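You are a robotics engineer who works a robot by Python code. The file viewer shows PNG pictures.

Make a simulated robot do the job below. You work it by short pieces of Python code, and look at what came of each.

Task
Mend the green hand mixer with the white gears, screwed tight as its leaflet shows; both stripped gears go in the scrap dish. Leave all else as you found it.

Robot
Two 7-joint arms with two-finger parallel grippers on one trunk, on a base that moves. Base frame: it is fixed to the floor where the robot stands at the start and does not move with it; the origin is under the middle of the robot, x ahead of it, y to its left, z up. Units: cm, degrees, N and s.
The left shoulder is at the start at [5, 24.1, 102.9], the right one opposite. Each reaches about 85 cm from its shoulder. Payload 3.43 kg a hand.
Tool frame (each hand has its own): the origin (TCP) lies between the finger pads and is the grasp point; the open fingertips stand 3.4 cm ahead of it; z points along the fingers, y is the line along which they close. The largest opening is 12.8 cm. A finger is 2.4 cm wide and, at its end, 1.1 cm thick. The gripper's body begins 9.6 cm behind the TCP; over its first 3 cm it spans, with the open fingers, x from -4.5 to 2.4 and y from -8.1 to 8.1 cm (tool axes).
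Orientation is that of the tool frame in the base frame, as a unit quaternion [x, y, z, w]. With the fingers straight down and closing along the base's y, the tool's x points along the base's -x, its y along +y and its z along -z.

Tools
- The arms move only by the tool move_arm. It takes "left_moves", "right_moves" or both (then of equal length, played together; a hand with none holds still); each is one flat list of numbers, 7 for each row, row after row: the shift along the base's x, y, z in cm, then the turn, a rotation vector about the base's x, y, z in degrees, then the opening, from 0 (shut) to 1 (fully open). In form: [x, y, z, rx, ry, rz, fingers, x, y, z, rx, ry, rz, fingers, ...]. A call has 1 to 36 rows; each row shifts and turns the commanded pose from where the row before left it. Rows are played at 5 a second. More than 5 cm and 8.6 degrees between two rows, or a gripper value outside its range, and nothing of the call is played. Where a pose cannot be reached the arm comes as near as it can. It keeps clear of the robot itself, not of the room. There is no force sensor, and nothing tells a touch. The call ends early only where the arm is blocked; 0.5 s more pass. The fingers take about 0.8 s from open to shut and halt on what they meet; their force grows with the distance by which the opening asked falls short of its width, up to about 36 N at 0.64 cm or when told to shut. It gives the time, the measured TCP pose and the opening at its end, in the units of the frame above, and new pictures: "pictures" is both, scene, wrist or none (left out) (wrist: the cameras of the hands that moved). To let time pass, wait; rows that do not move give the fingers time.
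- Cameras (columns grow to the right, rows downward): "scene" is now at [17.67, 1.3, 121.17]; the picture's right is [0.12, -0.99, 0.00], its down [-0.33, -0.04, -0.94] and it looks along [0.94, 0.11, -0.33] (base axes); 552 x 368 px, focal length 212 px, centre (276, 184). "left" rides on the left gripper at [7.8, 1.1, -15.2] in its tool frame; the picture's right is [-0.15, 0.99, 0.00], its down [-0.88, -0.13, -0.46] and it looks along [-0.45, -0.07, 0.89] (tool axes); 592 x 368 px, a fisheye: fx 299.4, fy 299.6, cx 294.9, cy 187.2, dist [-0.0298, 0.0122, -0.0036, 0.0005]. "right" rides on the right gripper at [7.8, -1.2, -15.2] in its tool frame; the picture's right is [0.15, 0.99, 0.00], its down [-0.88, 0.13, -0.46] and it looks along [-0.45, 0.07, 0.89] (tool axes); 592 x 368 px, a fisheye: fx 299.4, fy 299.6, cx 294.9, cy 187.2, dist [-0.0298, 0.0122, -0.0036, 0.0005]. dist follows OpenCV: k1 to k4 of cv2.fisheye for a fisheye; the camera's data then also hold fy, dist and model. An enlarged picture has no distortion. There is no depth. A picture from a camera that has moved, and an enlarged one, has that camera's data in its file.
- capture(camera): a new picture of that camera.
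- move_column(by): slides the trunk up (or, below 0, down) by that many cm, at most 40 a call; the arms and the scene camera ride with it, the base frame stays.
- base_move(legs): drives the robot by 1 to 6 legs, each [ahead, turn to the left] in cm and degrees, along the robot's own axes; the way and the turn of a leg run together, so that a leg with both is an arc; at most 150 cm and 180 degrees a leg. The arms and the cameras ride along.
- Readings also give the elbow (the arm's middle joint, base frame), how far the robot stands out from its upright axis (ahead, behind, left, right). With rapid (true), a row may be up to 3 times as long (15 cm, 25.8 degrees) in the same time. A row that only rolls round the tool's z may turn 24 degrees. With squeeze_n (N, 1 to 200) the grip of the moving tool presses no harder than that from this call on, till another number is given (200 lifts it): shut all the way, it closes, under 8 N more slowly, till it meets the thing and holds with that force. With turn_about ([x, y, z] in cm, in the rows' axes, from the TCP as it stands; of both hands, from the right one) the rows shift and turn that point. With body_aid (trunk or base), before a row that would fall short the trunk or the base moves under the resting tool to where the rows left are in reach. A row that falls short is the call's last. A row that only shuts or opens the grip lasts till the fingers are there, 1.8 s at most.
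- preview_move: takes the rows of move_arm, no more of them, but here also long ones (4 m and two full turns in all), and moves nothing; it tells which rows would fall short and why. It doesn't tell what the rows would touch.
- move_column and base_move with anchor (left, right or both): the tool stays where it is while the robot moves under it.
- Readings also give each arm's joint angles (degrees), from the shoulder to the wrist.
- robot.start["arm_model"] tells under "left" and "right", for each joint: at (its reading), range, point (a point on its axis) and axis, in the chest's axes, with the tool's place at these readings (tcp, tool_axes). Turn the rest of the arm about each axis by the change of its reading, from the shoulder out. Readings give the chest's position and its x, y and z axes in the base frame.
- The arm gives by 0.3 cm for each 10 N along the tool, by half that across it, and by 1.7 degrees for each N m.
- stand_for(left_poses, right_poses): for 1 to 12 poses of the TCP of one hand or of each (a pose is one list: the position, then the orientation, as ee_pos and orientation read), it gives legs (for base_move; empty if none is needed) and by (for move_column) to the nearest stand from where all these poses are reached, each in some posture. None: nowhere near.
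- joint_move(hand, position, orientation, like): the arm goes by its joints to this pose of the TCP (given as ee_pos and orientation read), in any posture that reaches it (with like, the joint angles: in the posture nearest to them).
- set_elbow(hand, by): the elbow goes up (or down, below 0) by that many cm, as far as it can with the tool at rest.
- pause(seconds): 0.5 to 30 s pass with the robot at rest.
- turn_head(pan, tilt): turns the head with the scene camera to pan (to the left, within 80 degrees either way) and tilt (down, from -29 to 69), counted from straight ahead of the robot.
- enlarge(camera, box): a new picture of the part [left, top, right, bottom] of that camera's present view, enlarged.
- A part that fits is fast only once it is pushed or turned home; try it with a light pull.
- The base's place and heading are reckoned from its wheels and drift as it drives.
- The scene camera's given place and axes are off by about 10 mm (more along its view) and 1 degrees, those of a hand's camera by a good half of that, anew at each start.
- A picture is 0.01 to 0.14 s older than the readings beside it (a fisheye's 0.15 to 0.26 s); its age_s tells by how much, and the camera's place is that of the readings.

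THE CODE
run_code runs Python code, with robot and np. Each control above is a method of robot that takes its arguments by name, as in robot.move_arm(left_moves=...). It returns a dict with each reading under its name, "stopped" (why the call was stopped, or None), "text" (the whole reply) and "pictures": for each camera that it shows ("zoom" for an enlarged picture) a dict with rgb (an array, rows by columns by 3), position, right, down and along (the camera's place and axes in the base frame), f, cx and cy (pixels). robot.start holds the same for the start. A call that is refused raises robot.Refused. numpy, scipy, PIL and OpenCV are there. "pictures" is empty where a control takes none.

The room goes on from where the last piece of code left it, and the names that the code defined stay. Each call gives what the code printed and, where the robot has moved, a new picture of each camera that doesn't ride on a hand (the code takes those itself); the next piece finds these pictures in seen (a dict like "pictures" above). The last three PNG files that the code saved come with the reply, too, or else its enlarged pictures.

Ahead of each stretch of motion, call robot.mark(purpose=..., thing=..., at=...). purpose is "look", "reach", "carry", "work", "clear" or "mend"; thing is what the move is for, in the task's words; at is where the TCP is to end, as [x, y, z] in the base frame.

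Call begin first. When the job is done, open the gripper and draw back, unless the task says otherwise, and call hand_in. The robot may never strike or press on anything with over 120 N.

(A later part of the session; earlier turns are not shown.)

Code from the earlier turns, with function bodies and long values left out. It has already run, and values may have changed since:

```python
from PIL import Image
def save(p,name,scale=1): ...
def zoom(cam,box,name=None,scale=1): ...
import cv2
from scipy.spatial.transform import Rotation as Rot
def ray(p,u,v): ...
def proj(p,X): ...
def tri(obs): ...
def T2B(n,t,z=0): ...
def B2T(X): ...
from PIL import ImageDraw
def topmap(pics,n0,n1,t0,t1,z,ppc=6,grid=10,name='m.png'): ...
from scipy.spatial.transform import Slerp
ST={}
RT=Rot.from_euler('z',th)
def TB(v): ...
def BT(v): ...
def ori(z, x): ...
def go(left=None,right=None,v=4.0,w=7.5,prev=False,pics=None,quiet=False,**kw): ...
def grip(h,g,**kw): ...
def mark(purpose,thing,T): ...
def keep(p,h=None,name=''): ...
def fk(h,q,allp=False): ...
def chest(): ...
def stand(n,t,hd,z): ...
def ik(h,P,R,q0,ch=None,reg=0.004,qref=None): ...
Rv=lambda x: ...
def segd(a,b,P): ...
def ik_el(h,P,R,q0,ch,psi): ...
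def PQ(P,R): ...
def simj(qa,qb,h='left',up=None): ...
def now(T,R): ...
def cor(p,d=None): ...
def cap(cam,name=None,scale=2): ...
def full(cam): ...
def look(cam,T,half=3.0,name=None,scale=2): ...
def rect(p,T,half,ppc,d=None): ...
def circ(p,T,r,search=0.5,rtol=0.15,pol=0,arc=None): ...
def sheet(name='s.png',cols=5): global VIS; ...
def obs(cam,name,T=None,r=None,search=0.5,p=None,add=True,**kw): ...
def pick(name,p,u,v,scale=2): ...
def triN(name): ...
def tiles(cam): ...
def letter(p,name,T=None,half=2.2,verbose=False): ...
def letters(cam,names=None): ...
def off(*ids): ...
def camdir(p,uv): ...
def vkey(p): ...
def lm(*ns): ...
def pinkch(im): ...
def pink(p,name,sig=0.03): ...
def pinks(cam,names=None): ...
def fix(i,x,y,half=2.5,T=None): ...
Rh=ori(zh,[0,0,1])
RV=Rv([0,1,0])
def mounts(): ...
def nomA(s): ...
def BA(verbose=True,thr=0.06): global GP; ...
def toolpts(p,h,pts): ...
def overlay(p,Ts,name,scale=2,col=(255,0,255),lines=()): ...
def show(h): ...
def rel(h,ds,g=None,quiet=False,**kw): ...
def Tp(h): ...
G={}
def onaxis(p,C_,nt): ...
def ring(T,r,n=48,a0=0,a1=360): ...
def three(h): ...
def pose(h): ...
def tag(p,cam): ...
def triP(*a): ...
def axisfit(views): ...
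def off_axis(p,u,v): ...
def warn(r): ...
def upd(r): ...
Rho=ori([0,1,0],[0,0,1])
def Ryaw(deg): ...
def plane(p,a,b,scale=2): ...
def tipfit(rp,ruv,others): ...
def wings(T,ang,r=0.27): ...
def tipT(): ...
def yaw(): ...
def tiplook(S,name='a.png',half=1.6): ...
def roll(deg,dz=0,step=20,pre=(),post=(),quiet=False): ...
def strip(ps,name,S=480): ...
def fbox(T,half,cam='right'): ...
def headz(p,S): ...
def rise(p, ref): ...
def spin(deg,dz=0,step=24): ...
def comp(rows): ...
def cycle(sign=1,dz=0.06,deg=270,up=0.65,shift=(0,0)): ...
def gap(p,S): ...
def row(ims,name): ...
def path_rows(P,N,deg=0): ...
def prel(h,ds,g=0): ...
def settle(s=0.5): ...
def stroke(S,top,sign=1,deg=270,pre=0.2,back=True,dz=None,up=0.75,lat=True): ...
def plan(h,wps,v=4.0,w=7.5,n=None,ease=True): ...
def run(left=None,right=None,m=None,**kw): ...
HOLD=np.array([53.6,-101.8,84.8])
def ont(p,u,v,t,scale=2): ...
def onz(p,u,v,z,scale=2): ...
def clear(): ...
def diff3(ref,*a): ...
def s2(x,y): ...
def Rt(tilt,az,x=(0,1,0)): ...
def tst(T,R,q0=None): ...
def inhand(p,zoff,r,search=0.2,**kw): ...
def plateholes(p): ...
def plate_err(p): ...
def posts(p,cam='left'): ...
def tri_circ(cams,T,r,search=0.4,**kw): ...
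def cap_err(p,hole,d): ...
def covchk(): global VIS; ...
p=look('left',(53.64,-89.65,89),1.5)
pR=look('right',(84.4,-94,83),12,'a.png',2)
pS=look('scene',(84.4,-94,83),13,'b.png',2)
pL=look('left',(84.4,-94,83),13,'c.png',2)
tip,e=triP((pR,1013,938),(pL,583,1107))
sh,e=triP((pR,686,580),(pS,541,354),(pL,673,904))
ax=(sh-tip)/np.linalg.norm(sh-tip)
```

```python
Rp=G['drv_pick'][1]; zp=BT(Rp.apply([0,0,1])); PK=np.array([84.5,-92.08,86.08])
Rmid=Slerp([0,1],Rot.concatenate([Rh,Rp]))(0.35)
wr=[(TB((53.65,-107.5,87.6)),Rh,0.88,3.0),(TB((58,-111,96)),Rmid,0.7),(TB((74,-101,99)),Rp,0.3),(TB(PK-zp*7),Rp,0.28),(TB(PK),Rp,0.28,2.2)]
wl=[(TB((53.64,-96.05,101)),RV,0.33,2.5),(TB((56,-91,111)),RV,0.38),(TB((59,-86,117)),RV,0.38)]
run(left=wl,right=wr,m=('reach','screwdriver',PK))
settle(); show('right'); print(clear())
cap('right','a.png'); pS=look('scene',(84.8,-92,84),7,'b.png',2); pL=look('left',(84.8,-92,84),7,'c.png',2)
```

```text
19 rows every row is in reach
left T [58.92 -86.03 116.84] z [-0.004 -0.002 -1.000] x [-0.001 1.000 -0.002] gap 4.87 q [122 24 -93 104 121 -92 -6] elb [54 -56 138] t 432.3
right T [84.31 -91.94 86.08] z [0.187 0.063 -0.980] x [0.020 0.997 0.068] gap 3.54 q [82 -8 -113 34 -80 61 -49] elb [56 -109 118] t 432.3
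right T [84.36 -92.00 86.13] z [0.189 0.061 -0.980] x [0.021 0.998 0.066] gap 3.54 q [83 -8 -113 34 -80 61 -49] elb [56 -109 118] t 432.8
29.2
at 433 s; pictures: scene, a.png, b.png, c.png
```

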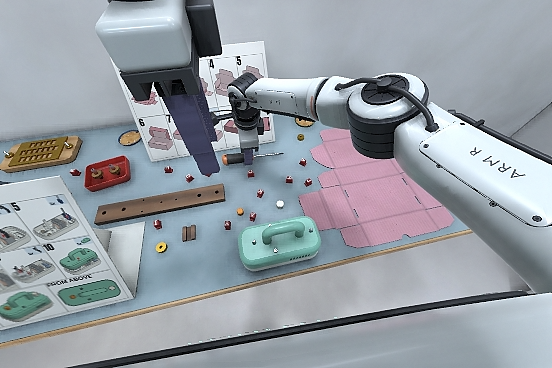

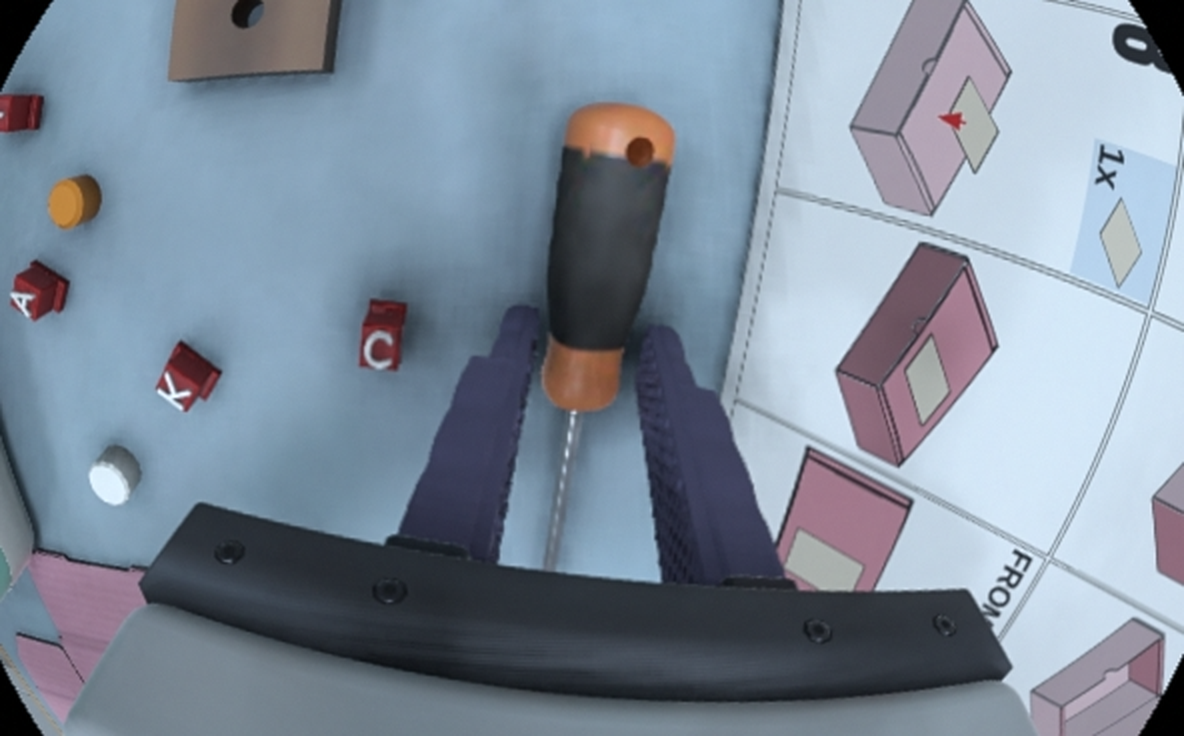

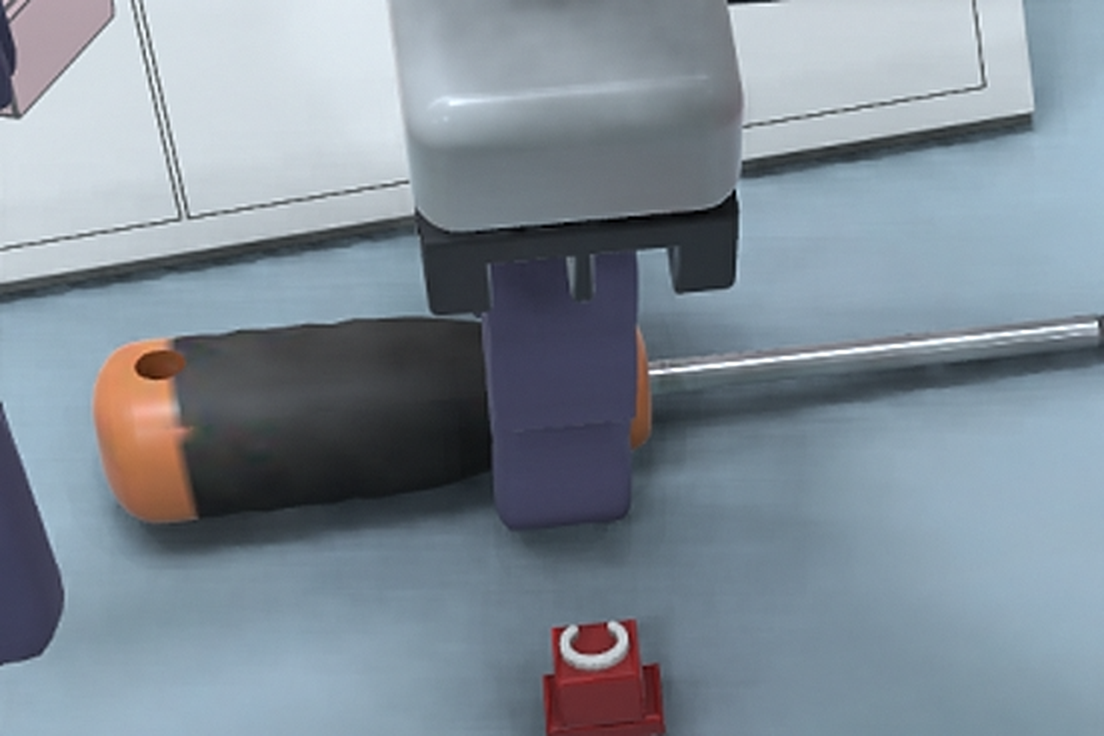

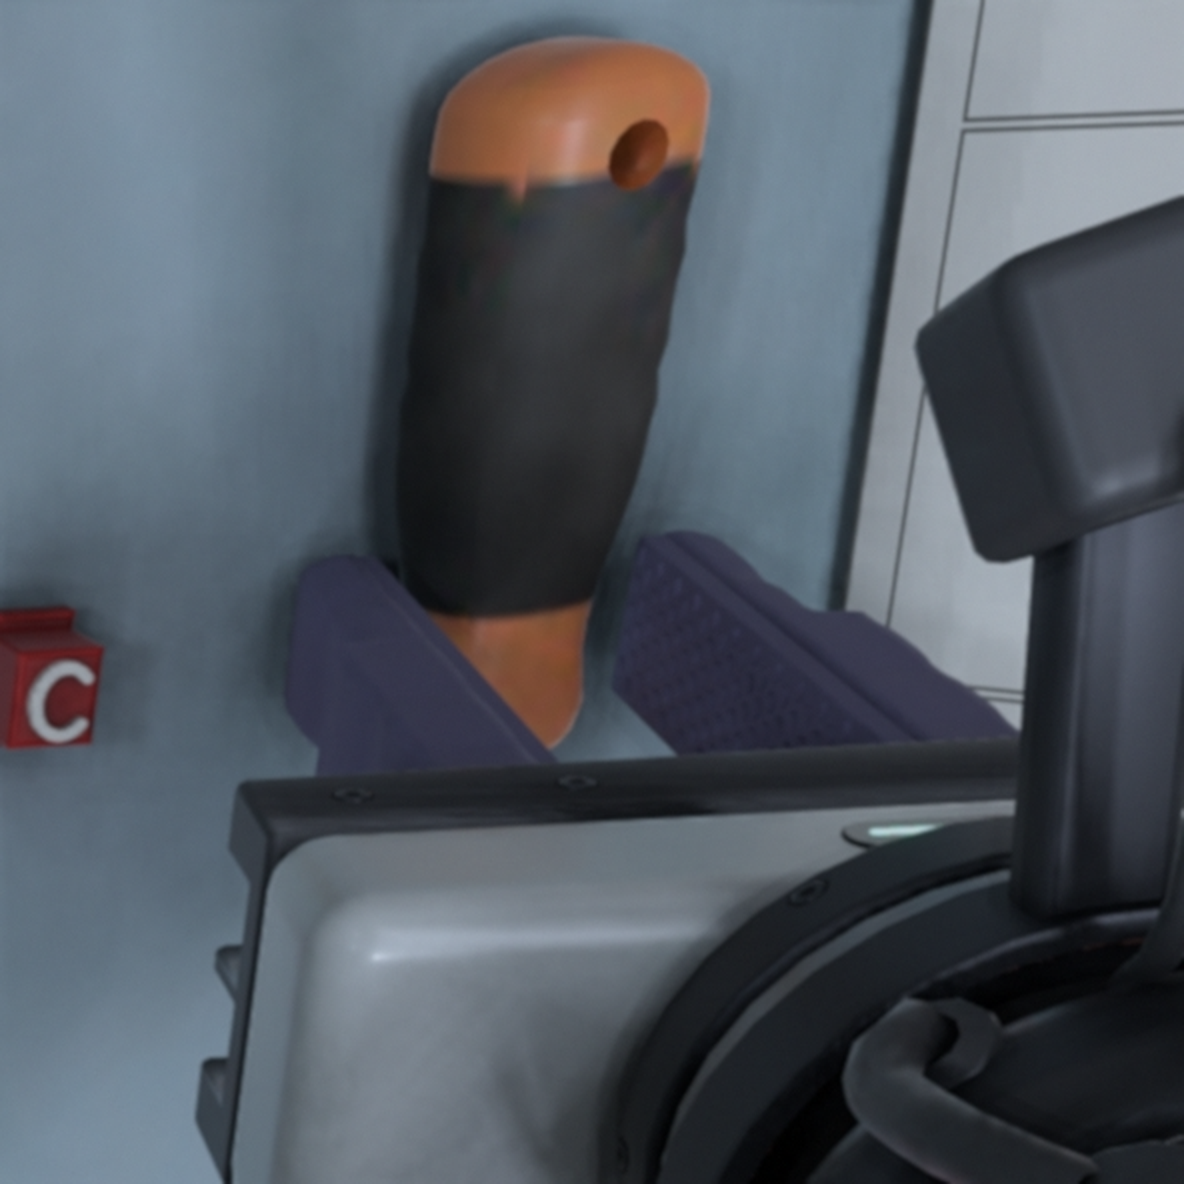

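```python
pb=look('right',(84.8,-90,83.3),7)
rel('right',[(0.05,-0.05,-0.12),(0,0,-0.1)],g=0.22)
grip('right',0.0); settle(); show('right')
G['drv_pick2']=pose('right')
pa=look('right',(84.8,-90,83.3),7,'a.png',2); look('scene',(84.8,-92,84),7,'b.png',2)
```

```text
right T [84.40 -92.06 85.98] z [0.190 0.063 -0.980] x [0.021 0.997 0.068] gap 2.75 q [82 -8 -113 34 -80 61 -50] elb [56 -110 118] t 433.8
right gap 2.77 None
right T [84.40 -92.07 85.97] z [0.190 0.062 -0.980] x [0.022 0.997 0.068] gap 2.77 q [82 -8 -113 34 -80 61 -50] elb [56 -110 118] t 434.7
at 435 s; pictures: scene, a.png, b.png
```

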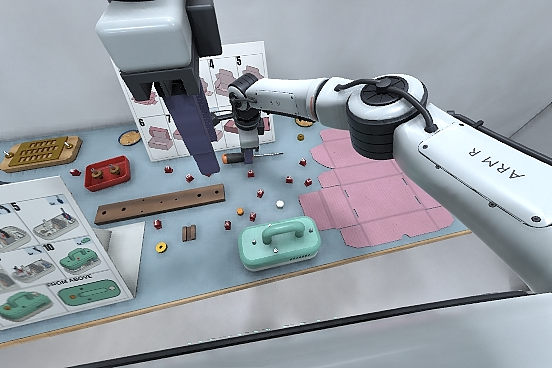

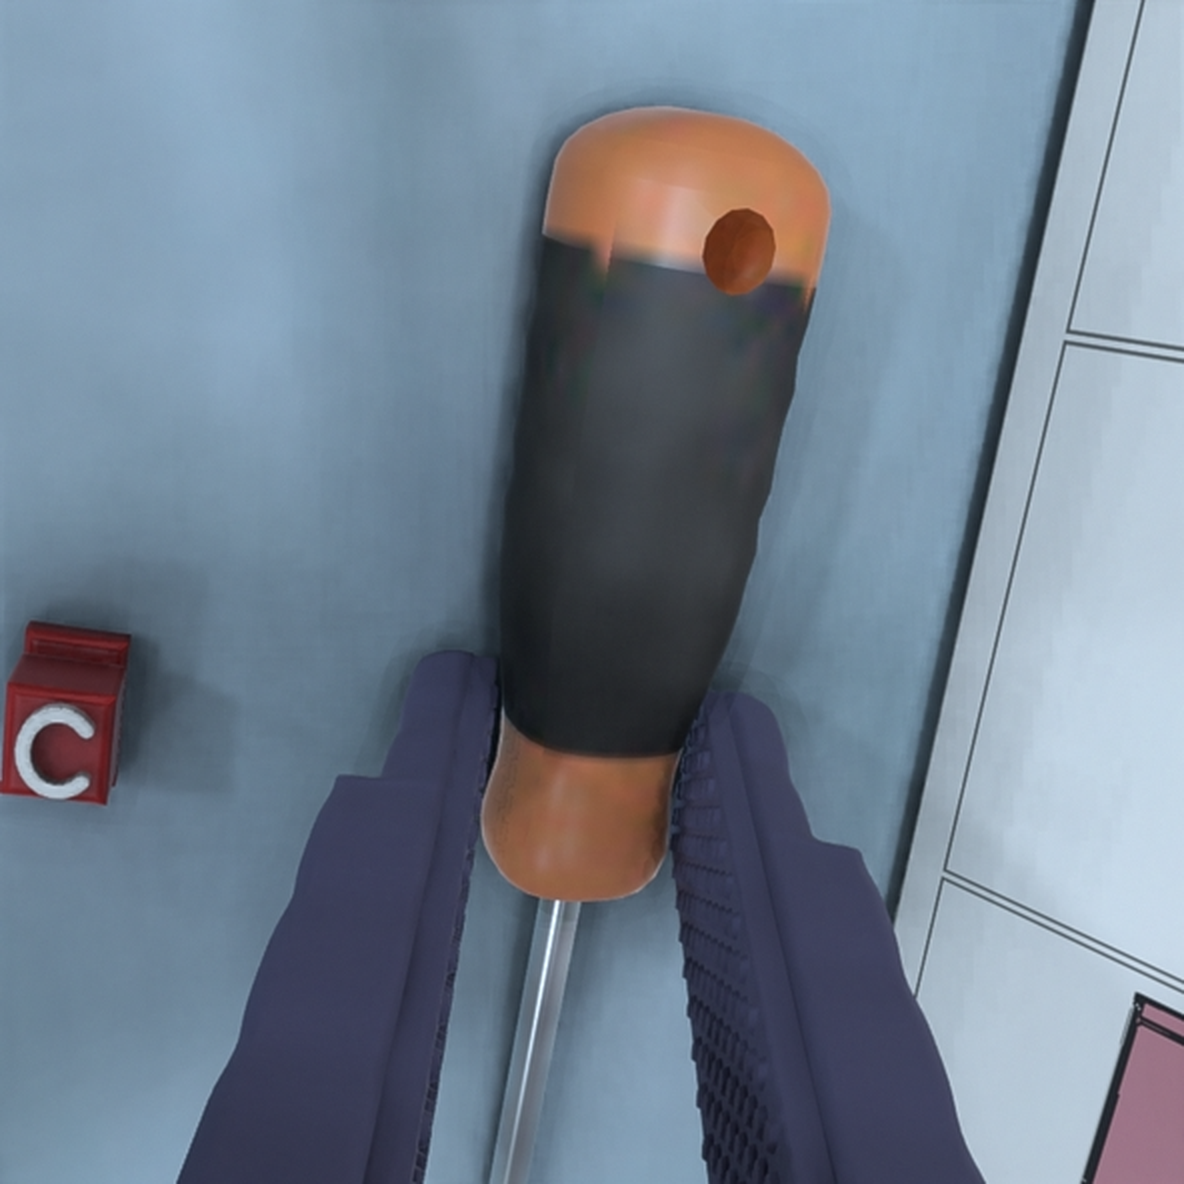

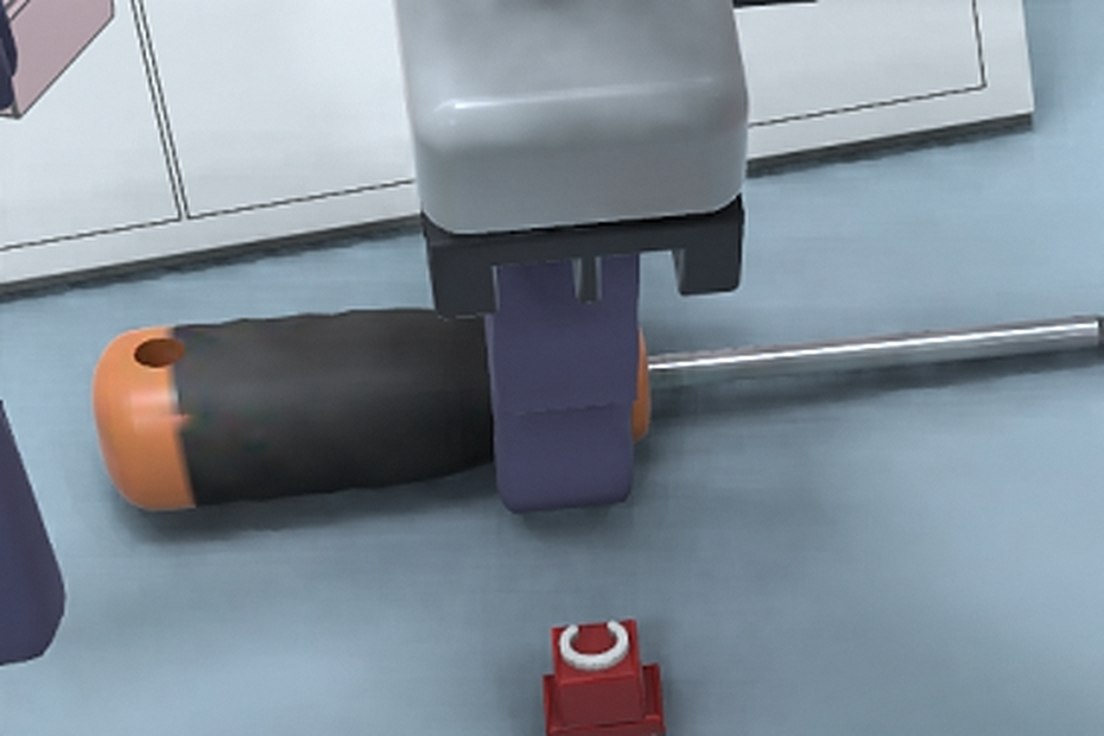

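```python
P=Tp('right')
Rm=Slerp([0,1],Rot.concatenate([Rp,Rho]))
wr=[(TB(P+np.array([-0.6,0,4])),Rp,0.0,2.5),(TB((78,-95,98)),Rm(0.25),0.0),(TB((68,-98,103.5)),Rm(0.8),0.0),(TB((62,-98,104)),Rho,0.0)]
wl=[(TB((60,-88,120)),Ryaw(-25),0.38),(TB((62,-95,121)),Ryaw(-60),0.38)]
r=go(left=wl,right=wr,prev=True)
```

```text
15 rows every row is in reach
at 435 s; pictures: scene
```

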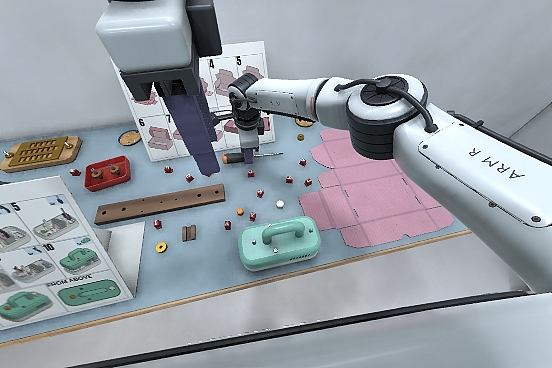

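```python
wl=[(TB((60,-88,120)),Ryaw(-25),0.38),(TB((62.2,-95.3,119)),Ryaw(-68),0.38)]
run(left=wl,right=wr,m=('carry','screwdriver',(62,-98,104)))
settle(); show('left'); show('right')
pL=look('left',(62.15,-95.4,110),5,'a.png',2); pS=look('scene',(62.15,-95.4,103),13,'b.png',2); pR=look('right',(62.15,-95.4,103),12,'c.png',2)
```

```text
15 rows every row is in reach
left T [62.33 -95.45 119.02] z [0.002 -0.003 -1.000] x [0.928 0.372 0.001] gap 4.87 q [115 5 -85 81 114 -100 -75] elb [57 -67 136] t 438.4
right T [62.04 -98.07 104.02] z [-0.001 1.000 -0.003] x [-0.002 0.003 1.000] gap 2.77 q [46 55 -68 101 -18 51 -102] elb [38 -139 110] t 438.4
left T [62.33 -95.46 119.01] z [0.002 -0.002 -1.000] x [0.927 0.374 0.001] gap 4.87 q [115 5 -85 81 114 -100 -75] elb [57 -67 136] t 438.9
right T [62.05 -98.08 104.02] z [-0.000 1.000 -0.004] x [-0.002 0.004 1.000] gap 2.77 q [46 55 -68 101 -18 51 -102] elb [38 -139 110] t 438.9
at 439 s; pictures: scene, a.png, b.png, c.png
```

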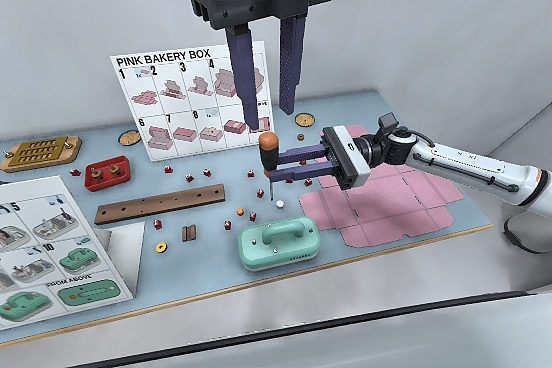

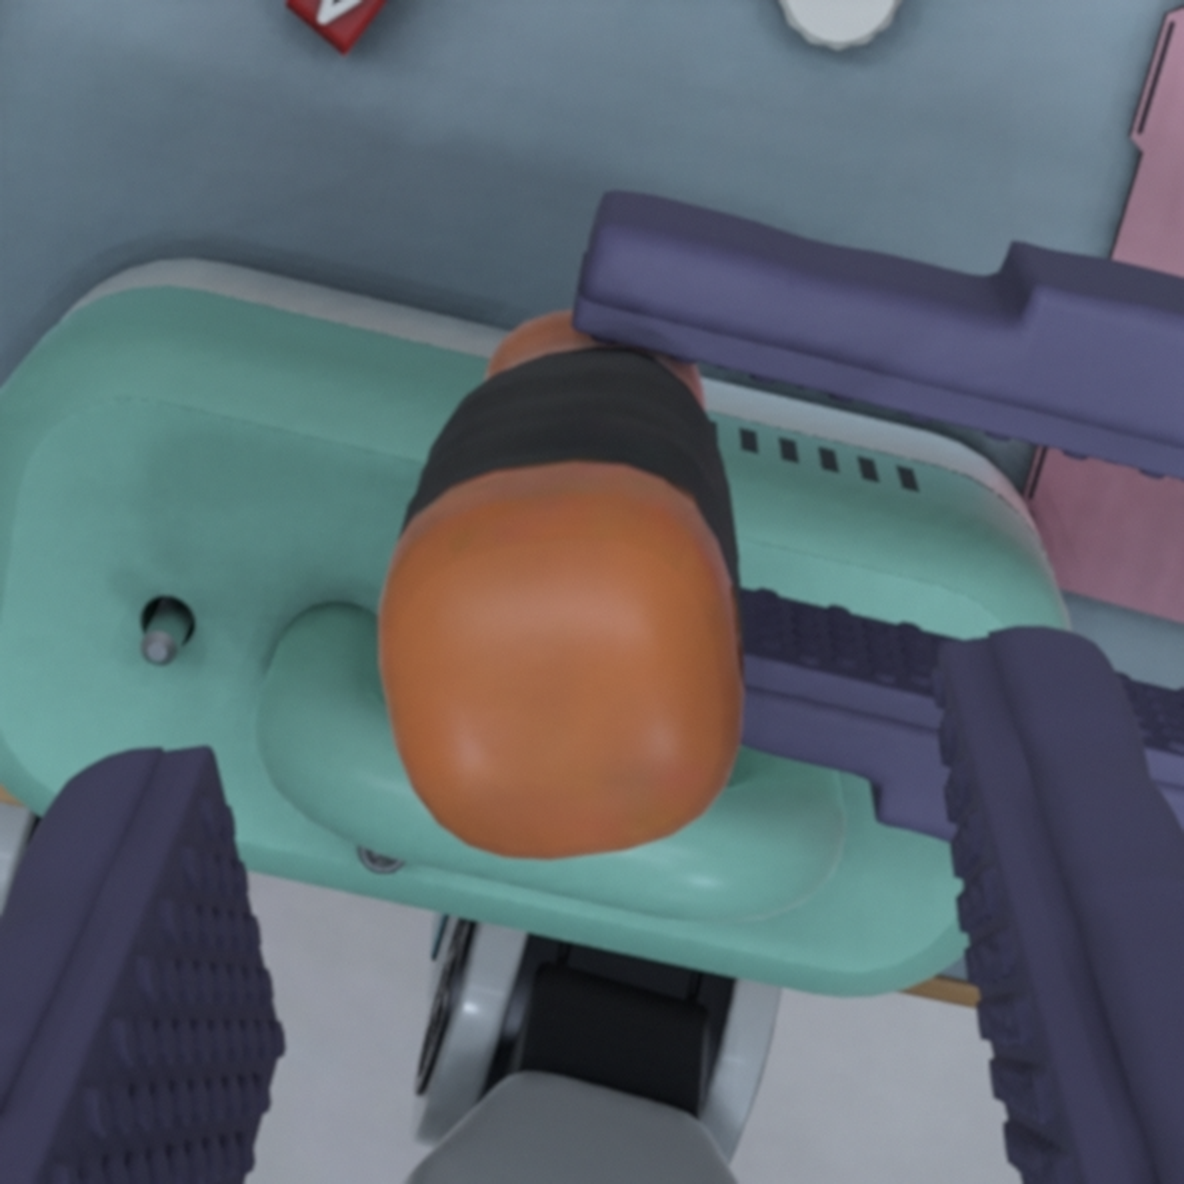

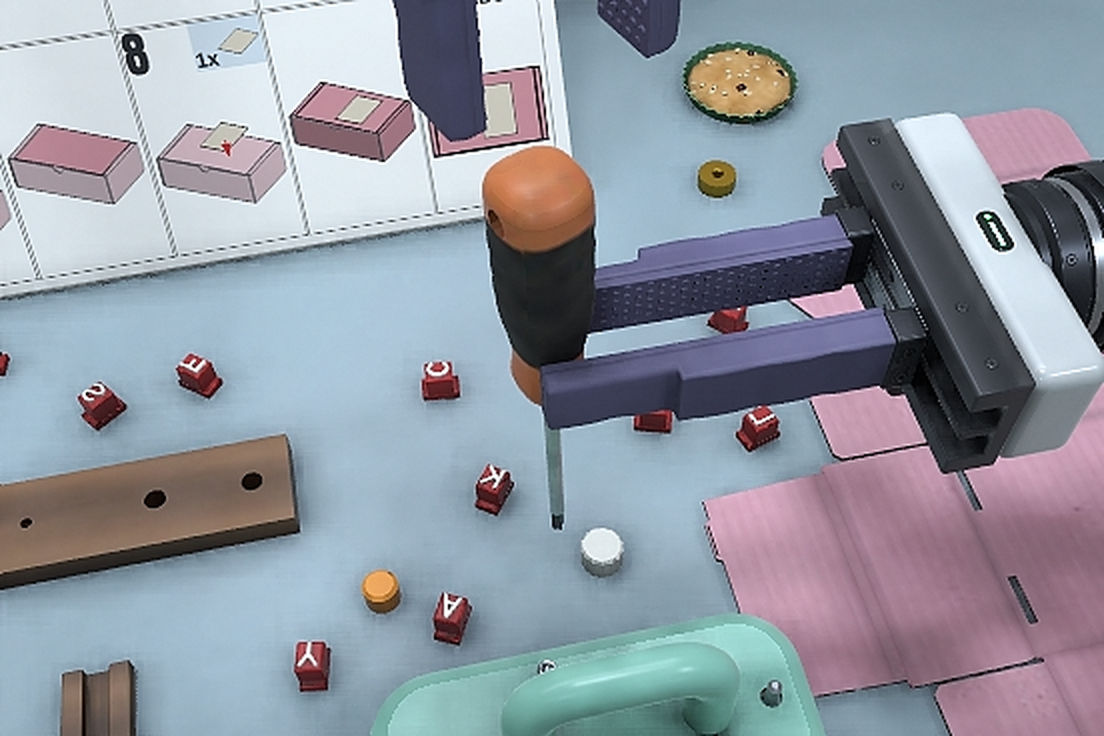

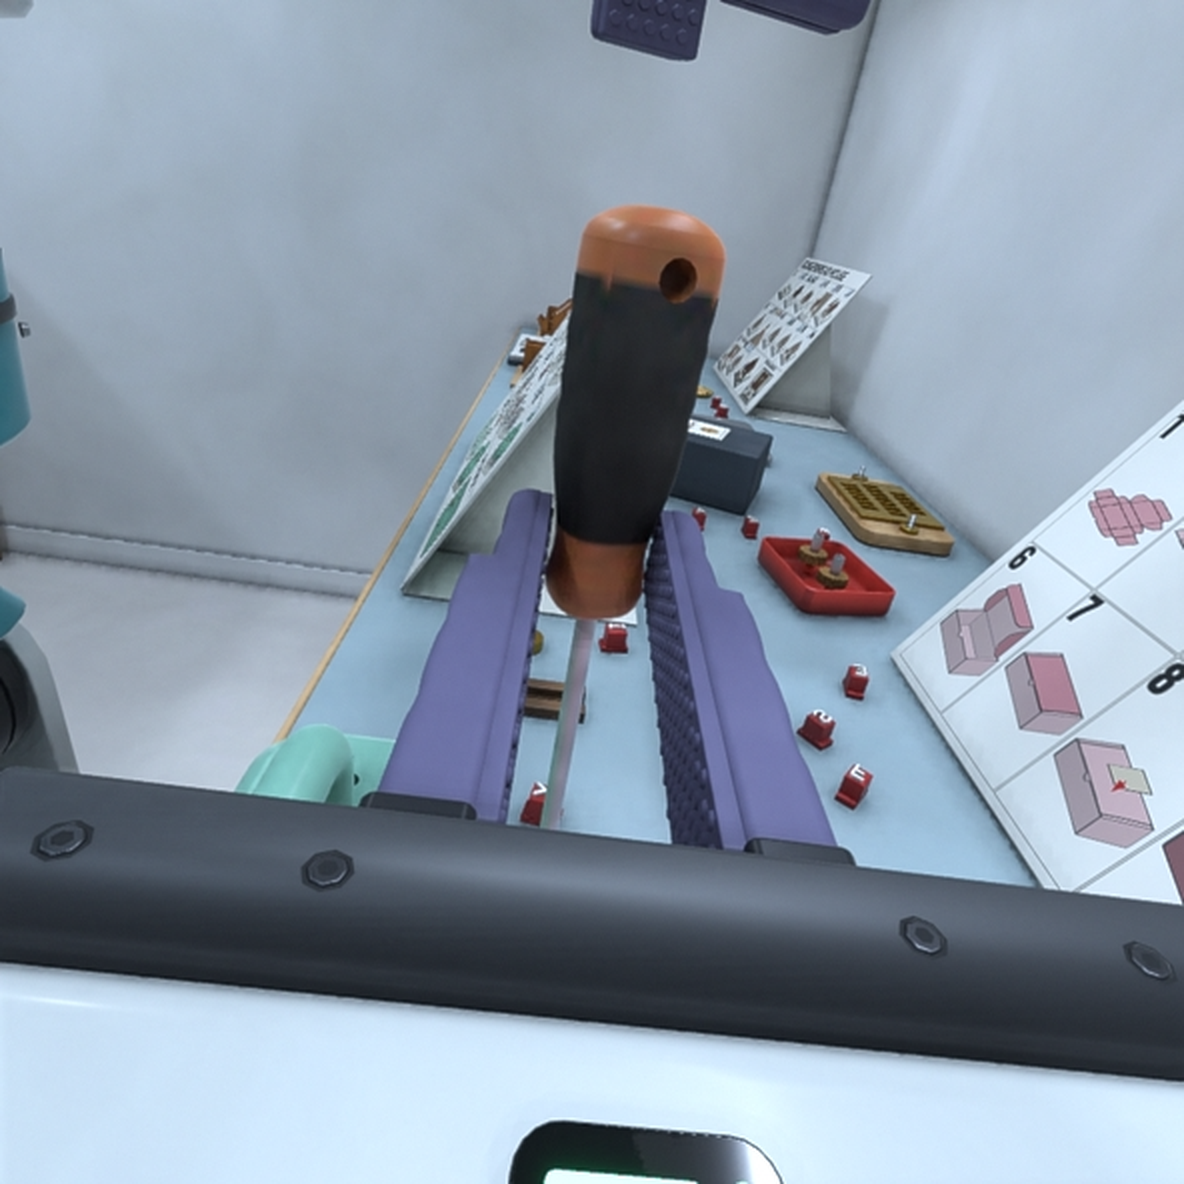

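```python
def vrect(p,C,ax,half,z0,z1,ppc=40):
    a,zz=np.meshgrid(np.arange(-half,half,1/ppc),np.arange(z1,z0,-1/ppc)); ax=np.array(ax,float)
    X=TB(np.stack([C[0]+a*ax[0],C[1]+a*ax[1],zz],-1).reshape(-1,3)); uv=proj(cor(p),X).reshape(*a.shape,2).astype(np.float32)
    im=Image.fromarray(cv2.remap(p['rgb'],uv[...,0],uv[...,1],cv2.INTER_CUBIC)); d=ImageDraw.Draw(im); W=im.size[0]
    d.line([half*ppc,0,half*ppc,im.size[1]],fill=(255,0,255))
    for z in range(int(np.ceil(z0)),int(z1)+1): y=(z1-z)*ppc; d.line([0,y,10,y],fill='yellow'); d.text((12,y-5),str(z),fill='yellow')
    return im
C=np.array([62.1,-95.3])
ims=[]
for p in (pS,pR,look('left',(62.15,-95.4,105),9)):
    v=C-BT(cor(p)['position'])[:2]; v/=np.linalg.norm(v); axv=np.array([v[1],-v[0]]); print(axv)
    ims.append(vrect(p,C,axv,3,90,116,45))
W=sum(i.size[0] for i in ims); o=Image.new('RGB',(W,ims[0].size[1])); x=0
for i in ims: o.paste(i,(x,0)); x+=i.size[0]
o.save('a.png')
Image.fromarray(rect(pL,(62.1,-95.3,111.5),2.5,150)).save('b.png')
```

```text
[-0.18 -0.98]
[ 1.   -0.07]
[-0.15  0.99]
at 439 s; pictures: a.png, b.png
```

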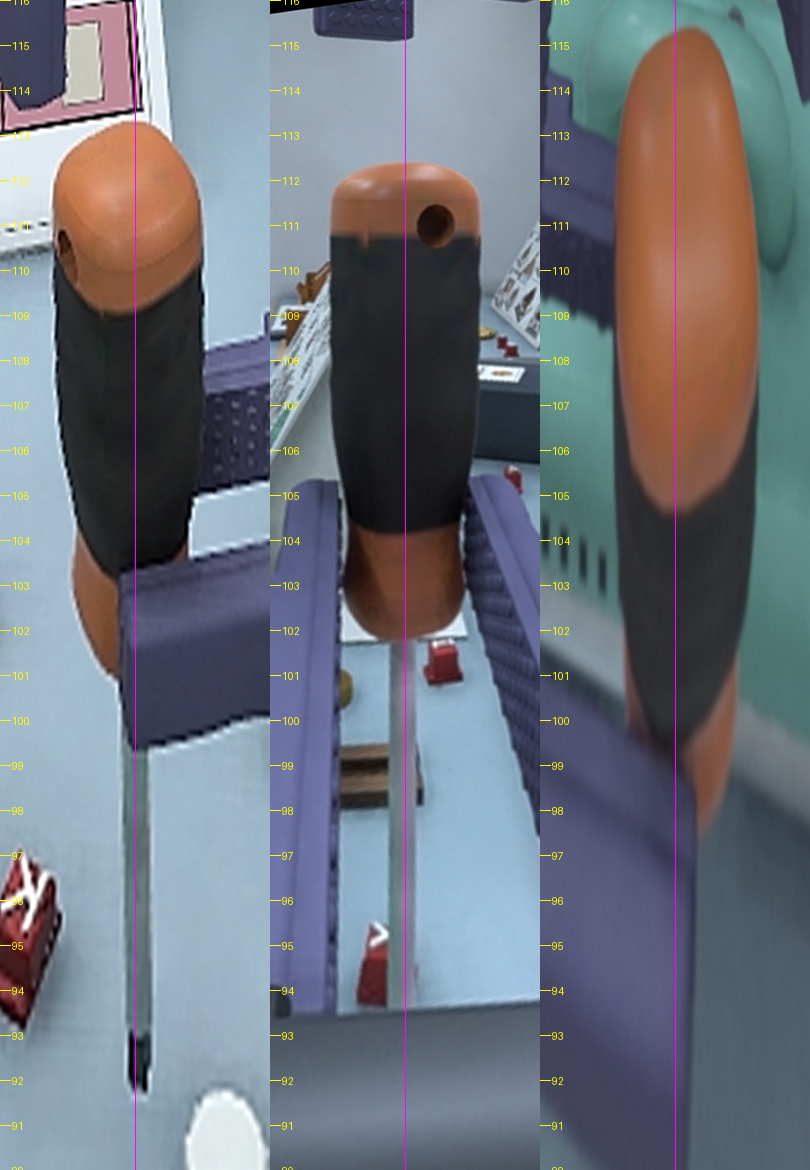

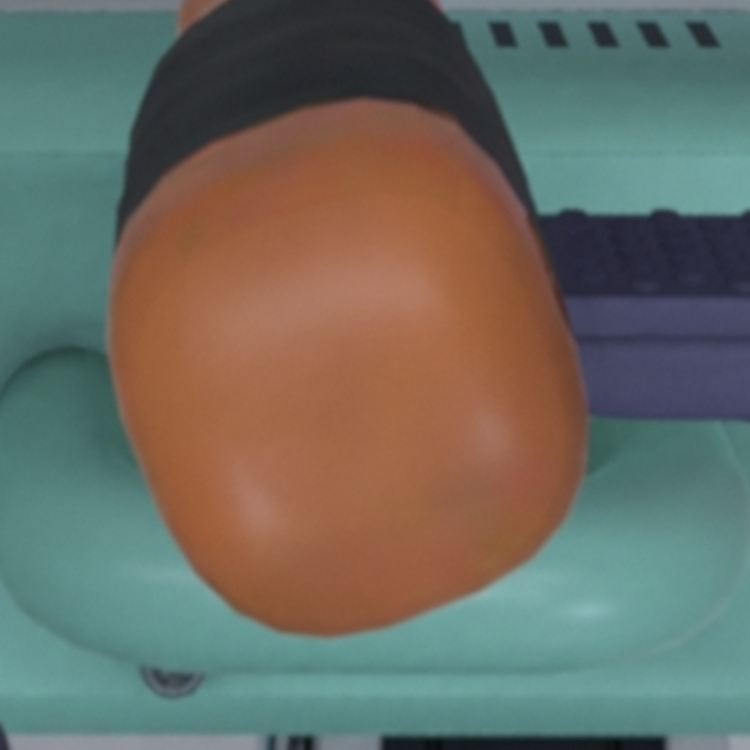

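```python
xg=np.array([np.cos(np.radians(21.3)),np.sin(np.radians(21.3)),0]); zg=np.array([-0.006,-0.009,-1.0]); zg/=np.linalg.norm(zg); xg=xg-zg*(xg@zg)
Rl=ori(zg,xg)
wl=[(TB((62.17,-95.05,115)),Rl,0.38,2.8),(TB((62.11,-95.1,109.45)),Rl,0.36,2.2)]
run(left=wl,m=('reach','screwdriver',(62.11,-95.1,109.45)))
settle(); show('left')
pL=look('left',(62.15,-95.2,109),5,'a.png',2); pS=look('scene',(62.15,-95.4,106),7,'b.png',2); pR=look('right',(62.15,-95.4,108),6,'c.png',2)
```

```text
5 rows every row is in reach
left T [62.09 -94.98 109.56] z [-0.007 -0.010 -1.000] x [0.934 0.358 -0.010] gap 4.64 q [106 8 -90 91 106 -91 -72] elb [59 -65 131] t 440.4
left T [62.07 -94.97 109.58] z [-0.008 -0.010 -1.000] x [0.934 0.358 -0.011] gap 4.64 q [106 8 -90 91 107 -91 -72] elb [59 -65 131] t 440.9
at 441 s; pictures: scene, a.png, b.png, c.png
```

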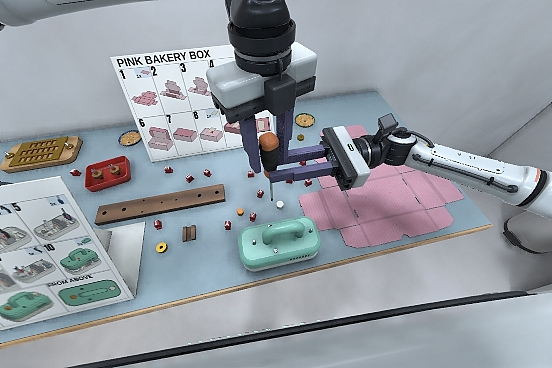

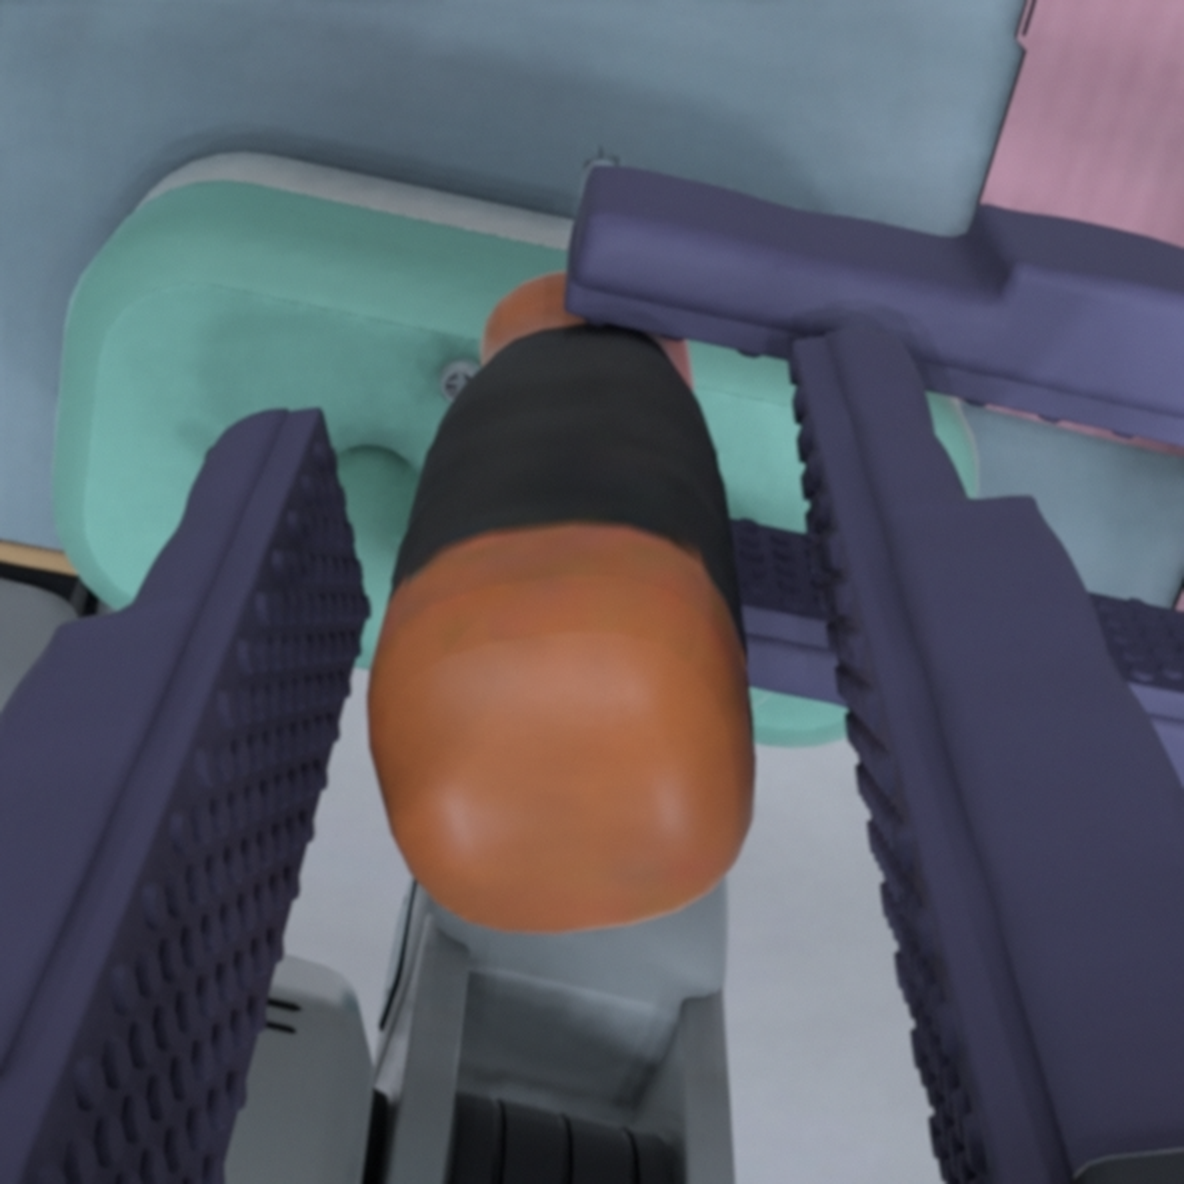

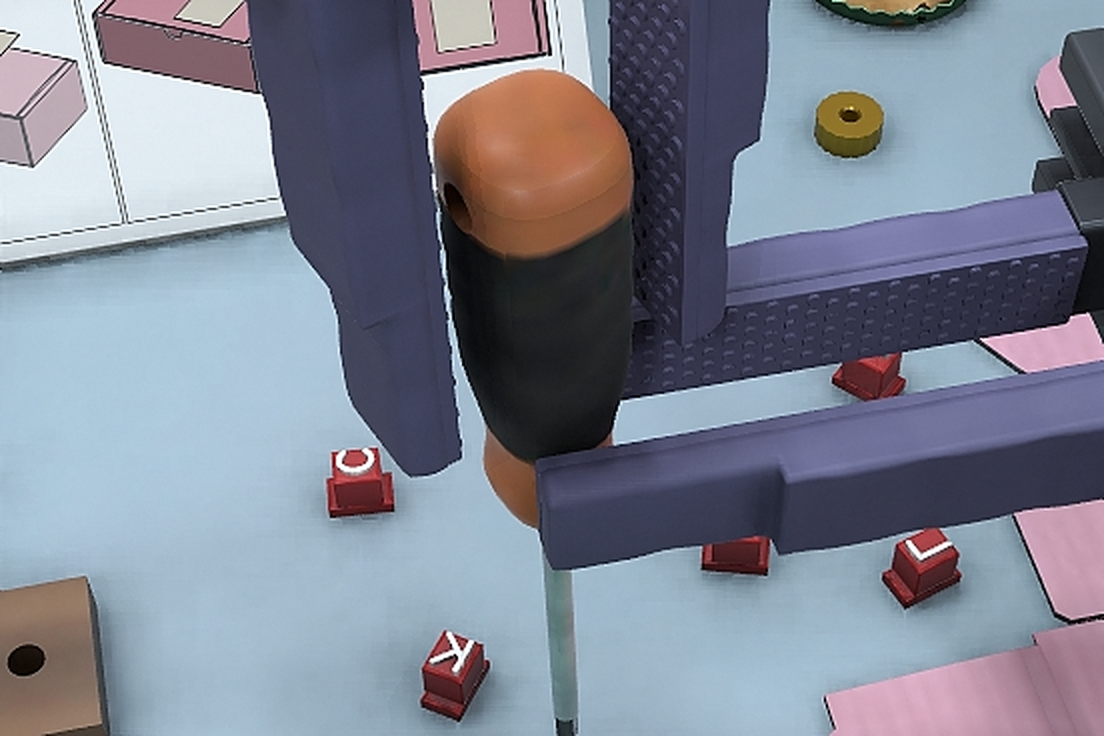

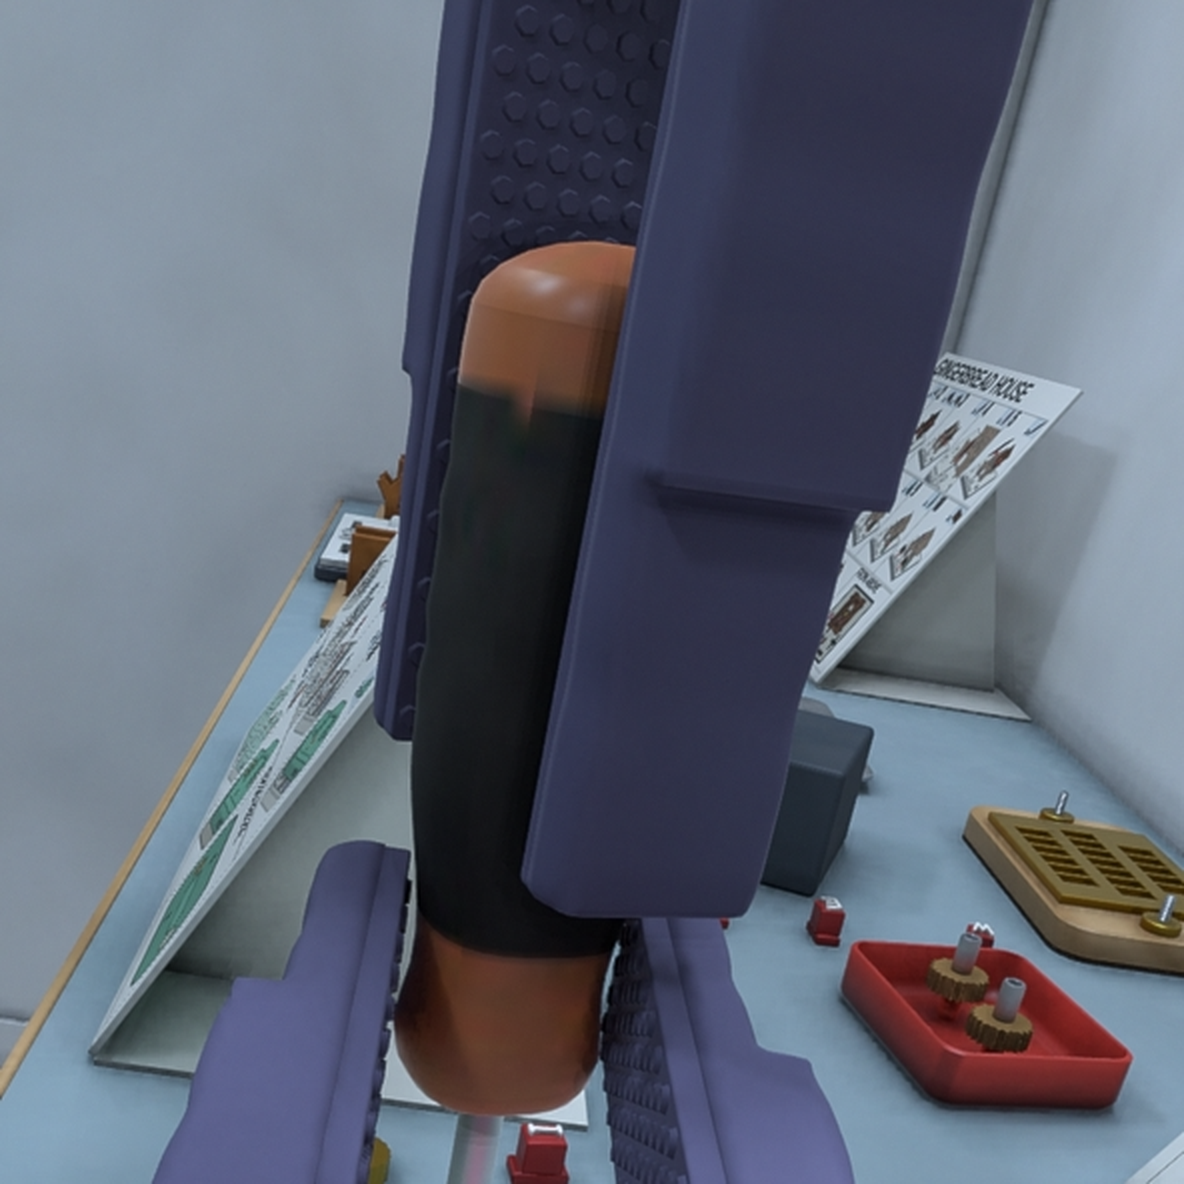

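```python
rel('left',[(0.02,-0.08,-0.1)],g=0.3,quiet=True)
grip('left',0.0)
G['ho_left2']=pose('left'); G['ho_right2']=pose('right'); show('left'); show('right')
mark('reach','mixer (steady it)',HOLD)
grip('right',0.42)
Pr=Tp('right')
wr=[(TB(Pr+np.array([0,-6,0])),Rho,0.5,3.0),(TB((57,-111,96)),Rh,0.88),(TB((53.66,-108.3,87.6)),Rh,0.88),(TB((53.66,-101.75,84.65)),Rh,0.85,2.2)]
TIP=np.array([0,0,17.6])
SF=np.array([56.56,-93.74,89.8]); SN=np.array([50.75,-93.77,89.8])
print(go(right=wr,prev=True)['text'][:200])
print(ST['left_joint angles'],yaw())
```

```text
left gap 2.89 None
left T [62.19 -95.10 109.47] z [-0.007 -0.007 -1.000] x [0.934 0.358 -0.009] gap 2.89 q [106 8 -90 90 106 -91 -72] elb [59 -65 132] t 442.4
right T [62.02 -98.10 103.99] z [-0.001 1.000 -0.005] x [-0.001 0.005 1.000] gap 2.77 q [46 55 -68 101 -19 52 -103] elb [38 -139 110] t 442.4
right gap 5.34 None
12 rows every row is in reach
every row is in reach
[106.0, 7.8, -90.3, 90.3, 106.4, -91.2, -72.3] -69.01208085691125
at 443 s; pictures: scene
```

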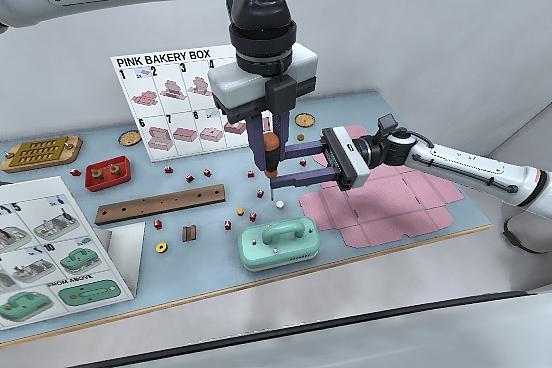

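```python
Pl=Tp('left')
wl=[(TB(Pl+np.array([0,0,0.1])),Ryaw(-50),0.0,4,3.5),(TB((59.5,-94.5,109.4)),Ryaw(35),0.0,4,4),(TB((56.56,-93.74,108.5)),Ryaw(101.5),0.0,2,3.5)]
run(left=wl,right=wr,m=('reach','far screw',(56.56,-93.74,108.5)),w=22)
settle(); show('left'); show('right')
ps=tiplook(SF+np.array([0,0,0.5]),'a.png',1.8)
look('right',(53.64,-104,87),6,'b.png',2)
```

```text
12 rows every row is in reach
left T [56.53 -93.53 108.37] z [0.000 0.003 -1.000] x [-0.979 -0.206 -0.001] gap 2.89 q [127 7 -109 104 124 -71 101] elb [54 -65 141] t 446.3
right T [53.87 -101.87 84.46] z [-0.001 0.947 -0.322] x [-0.004 0.322 0.947] gap 10.84 q [34 59 -78 97 -32 45 -116] elb [34 -139 109] t 446.3
left T [56.53 -93.54 108.37] z [-0.000 0.003 -1.000] x [-0.979 -0.203 -0.000] gap 2.89 q [127 7 -109 104 124 -71 100] elb [54 -65 141] t 446.8
right T [53.84 -101.87 84.52] z [-0.001 0.947 -0.322] x [-0.003 0.322 0.947] gap 10.84 q [34 59 -78 98 -32 45 -116] elb [34 -139 109] t 446.8
at 447 s; pictures: scene, a.png, b.png
```

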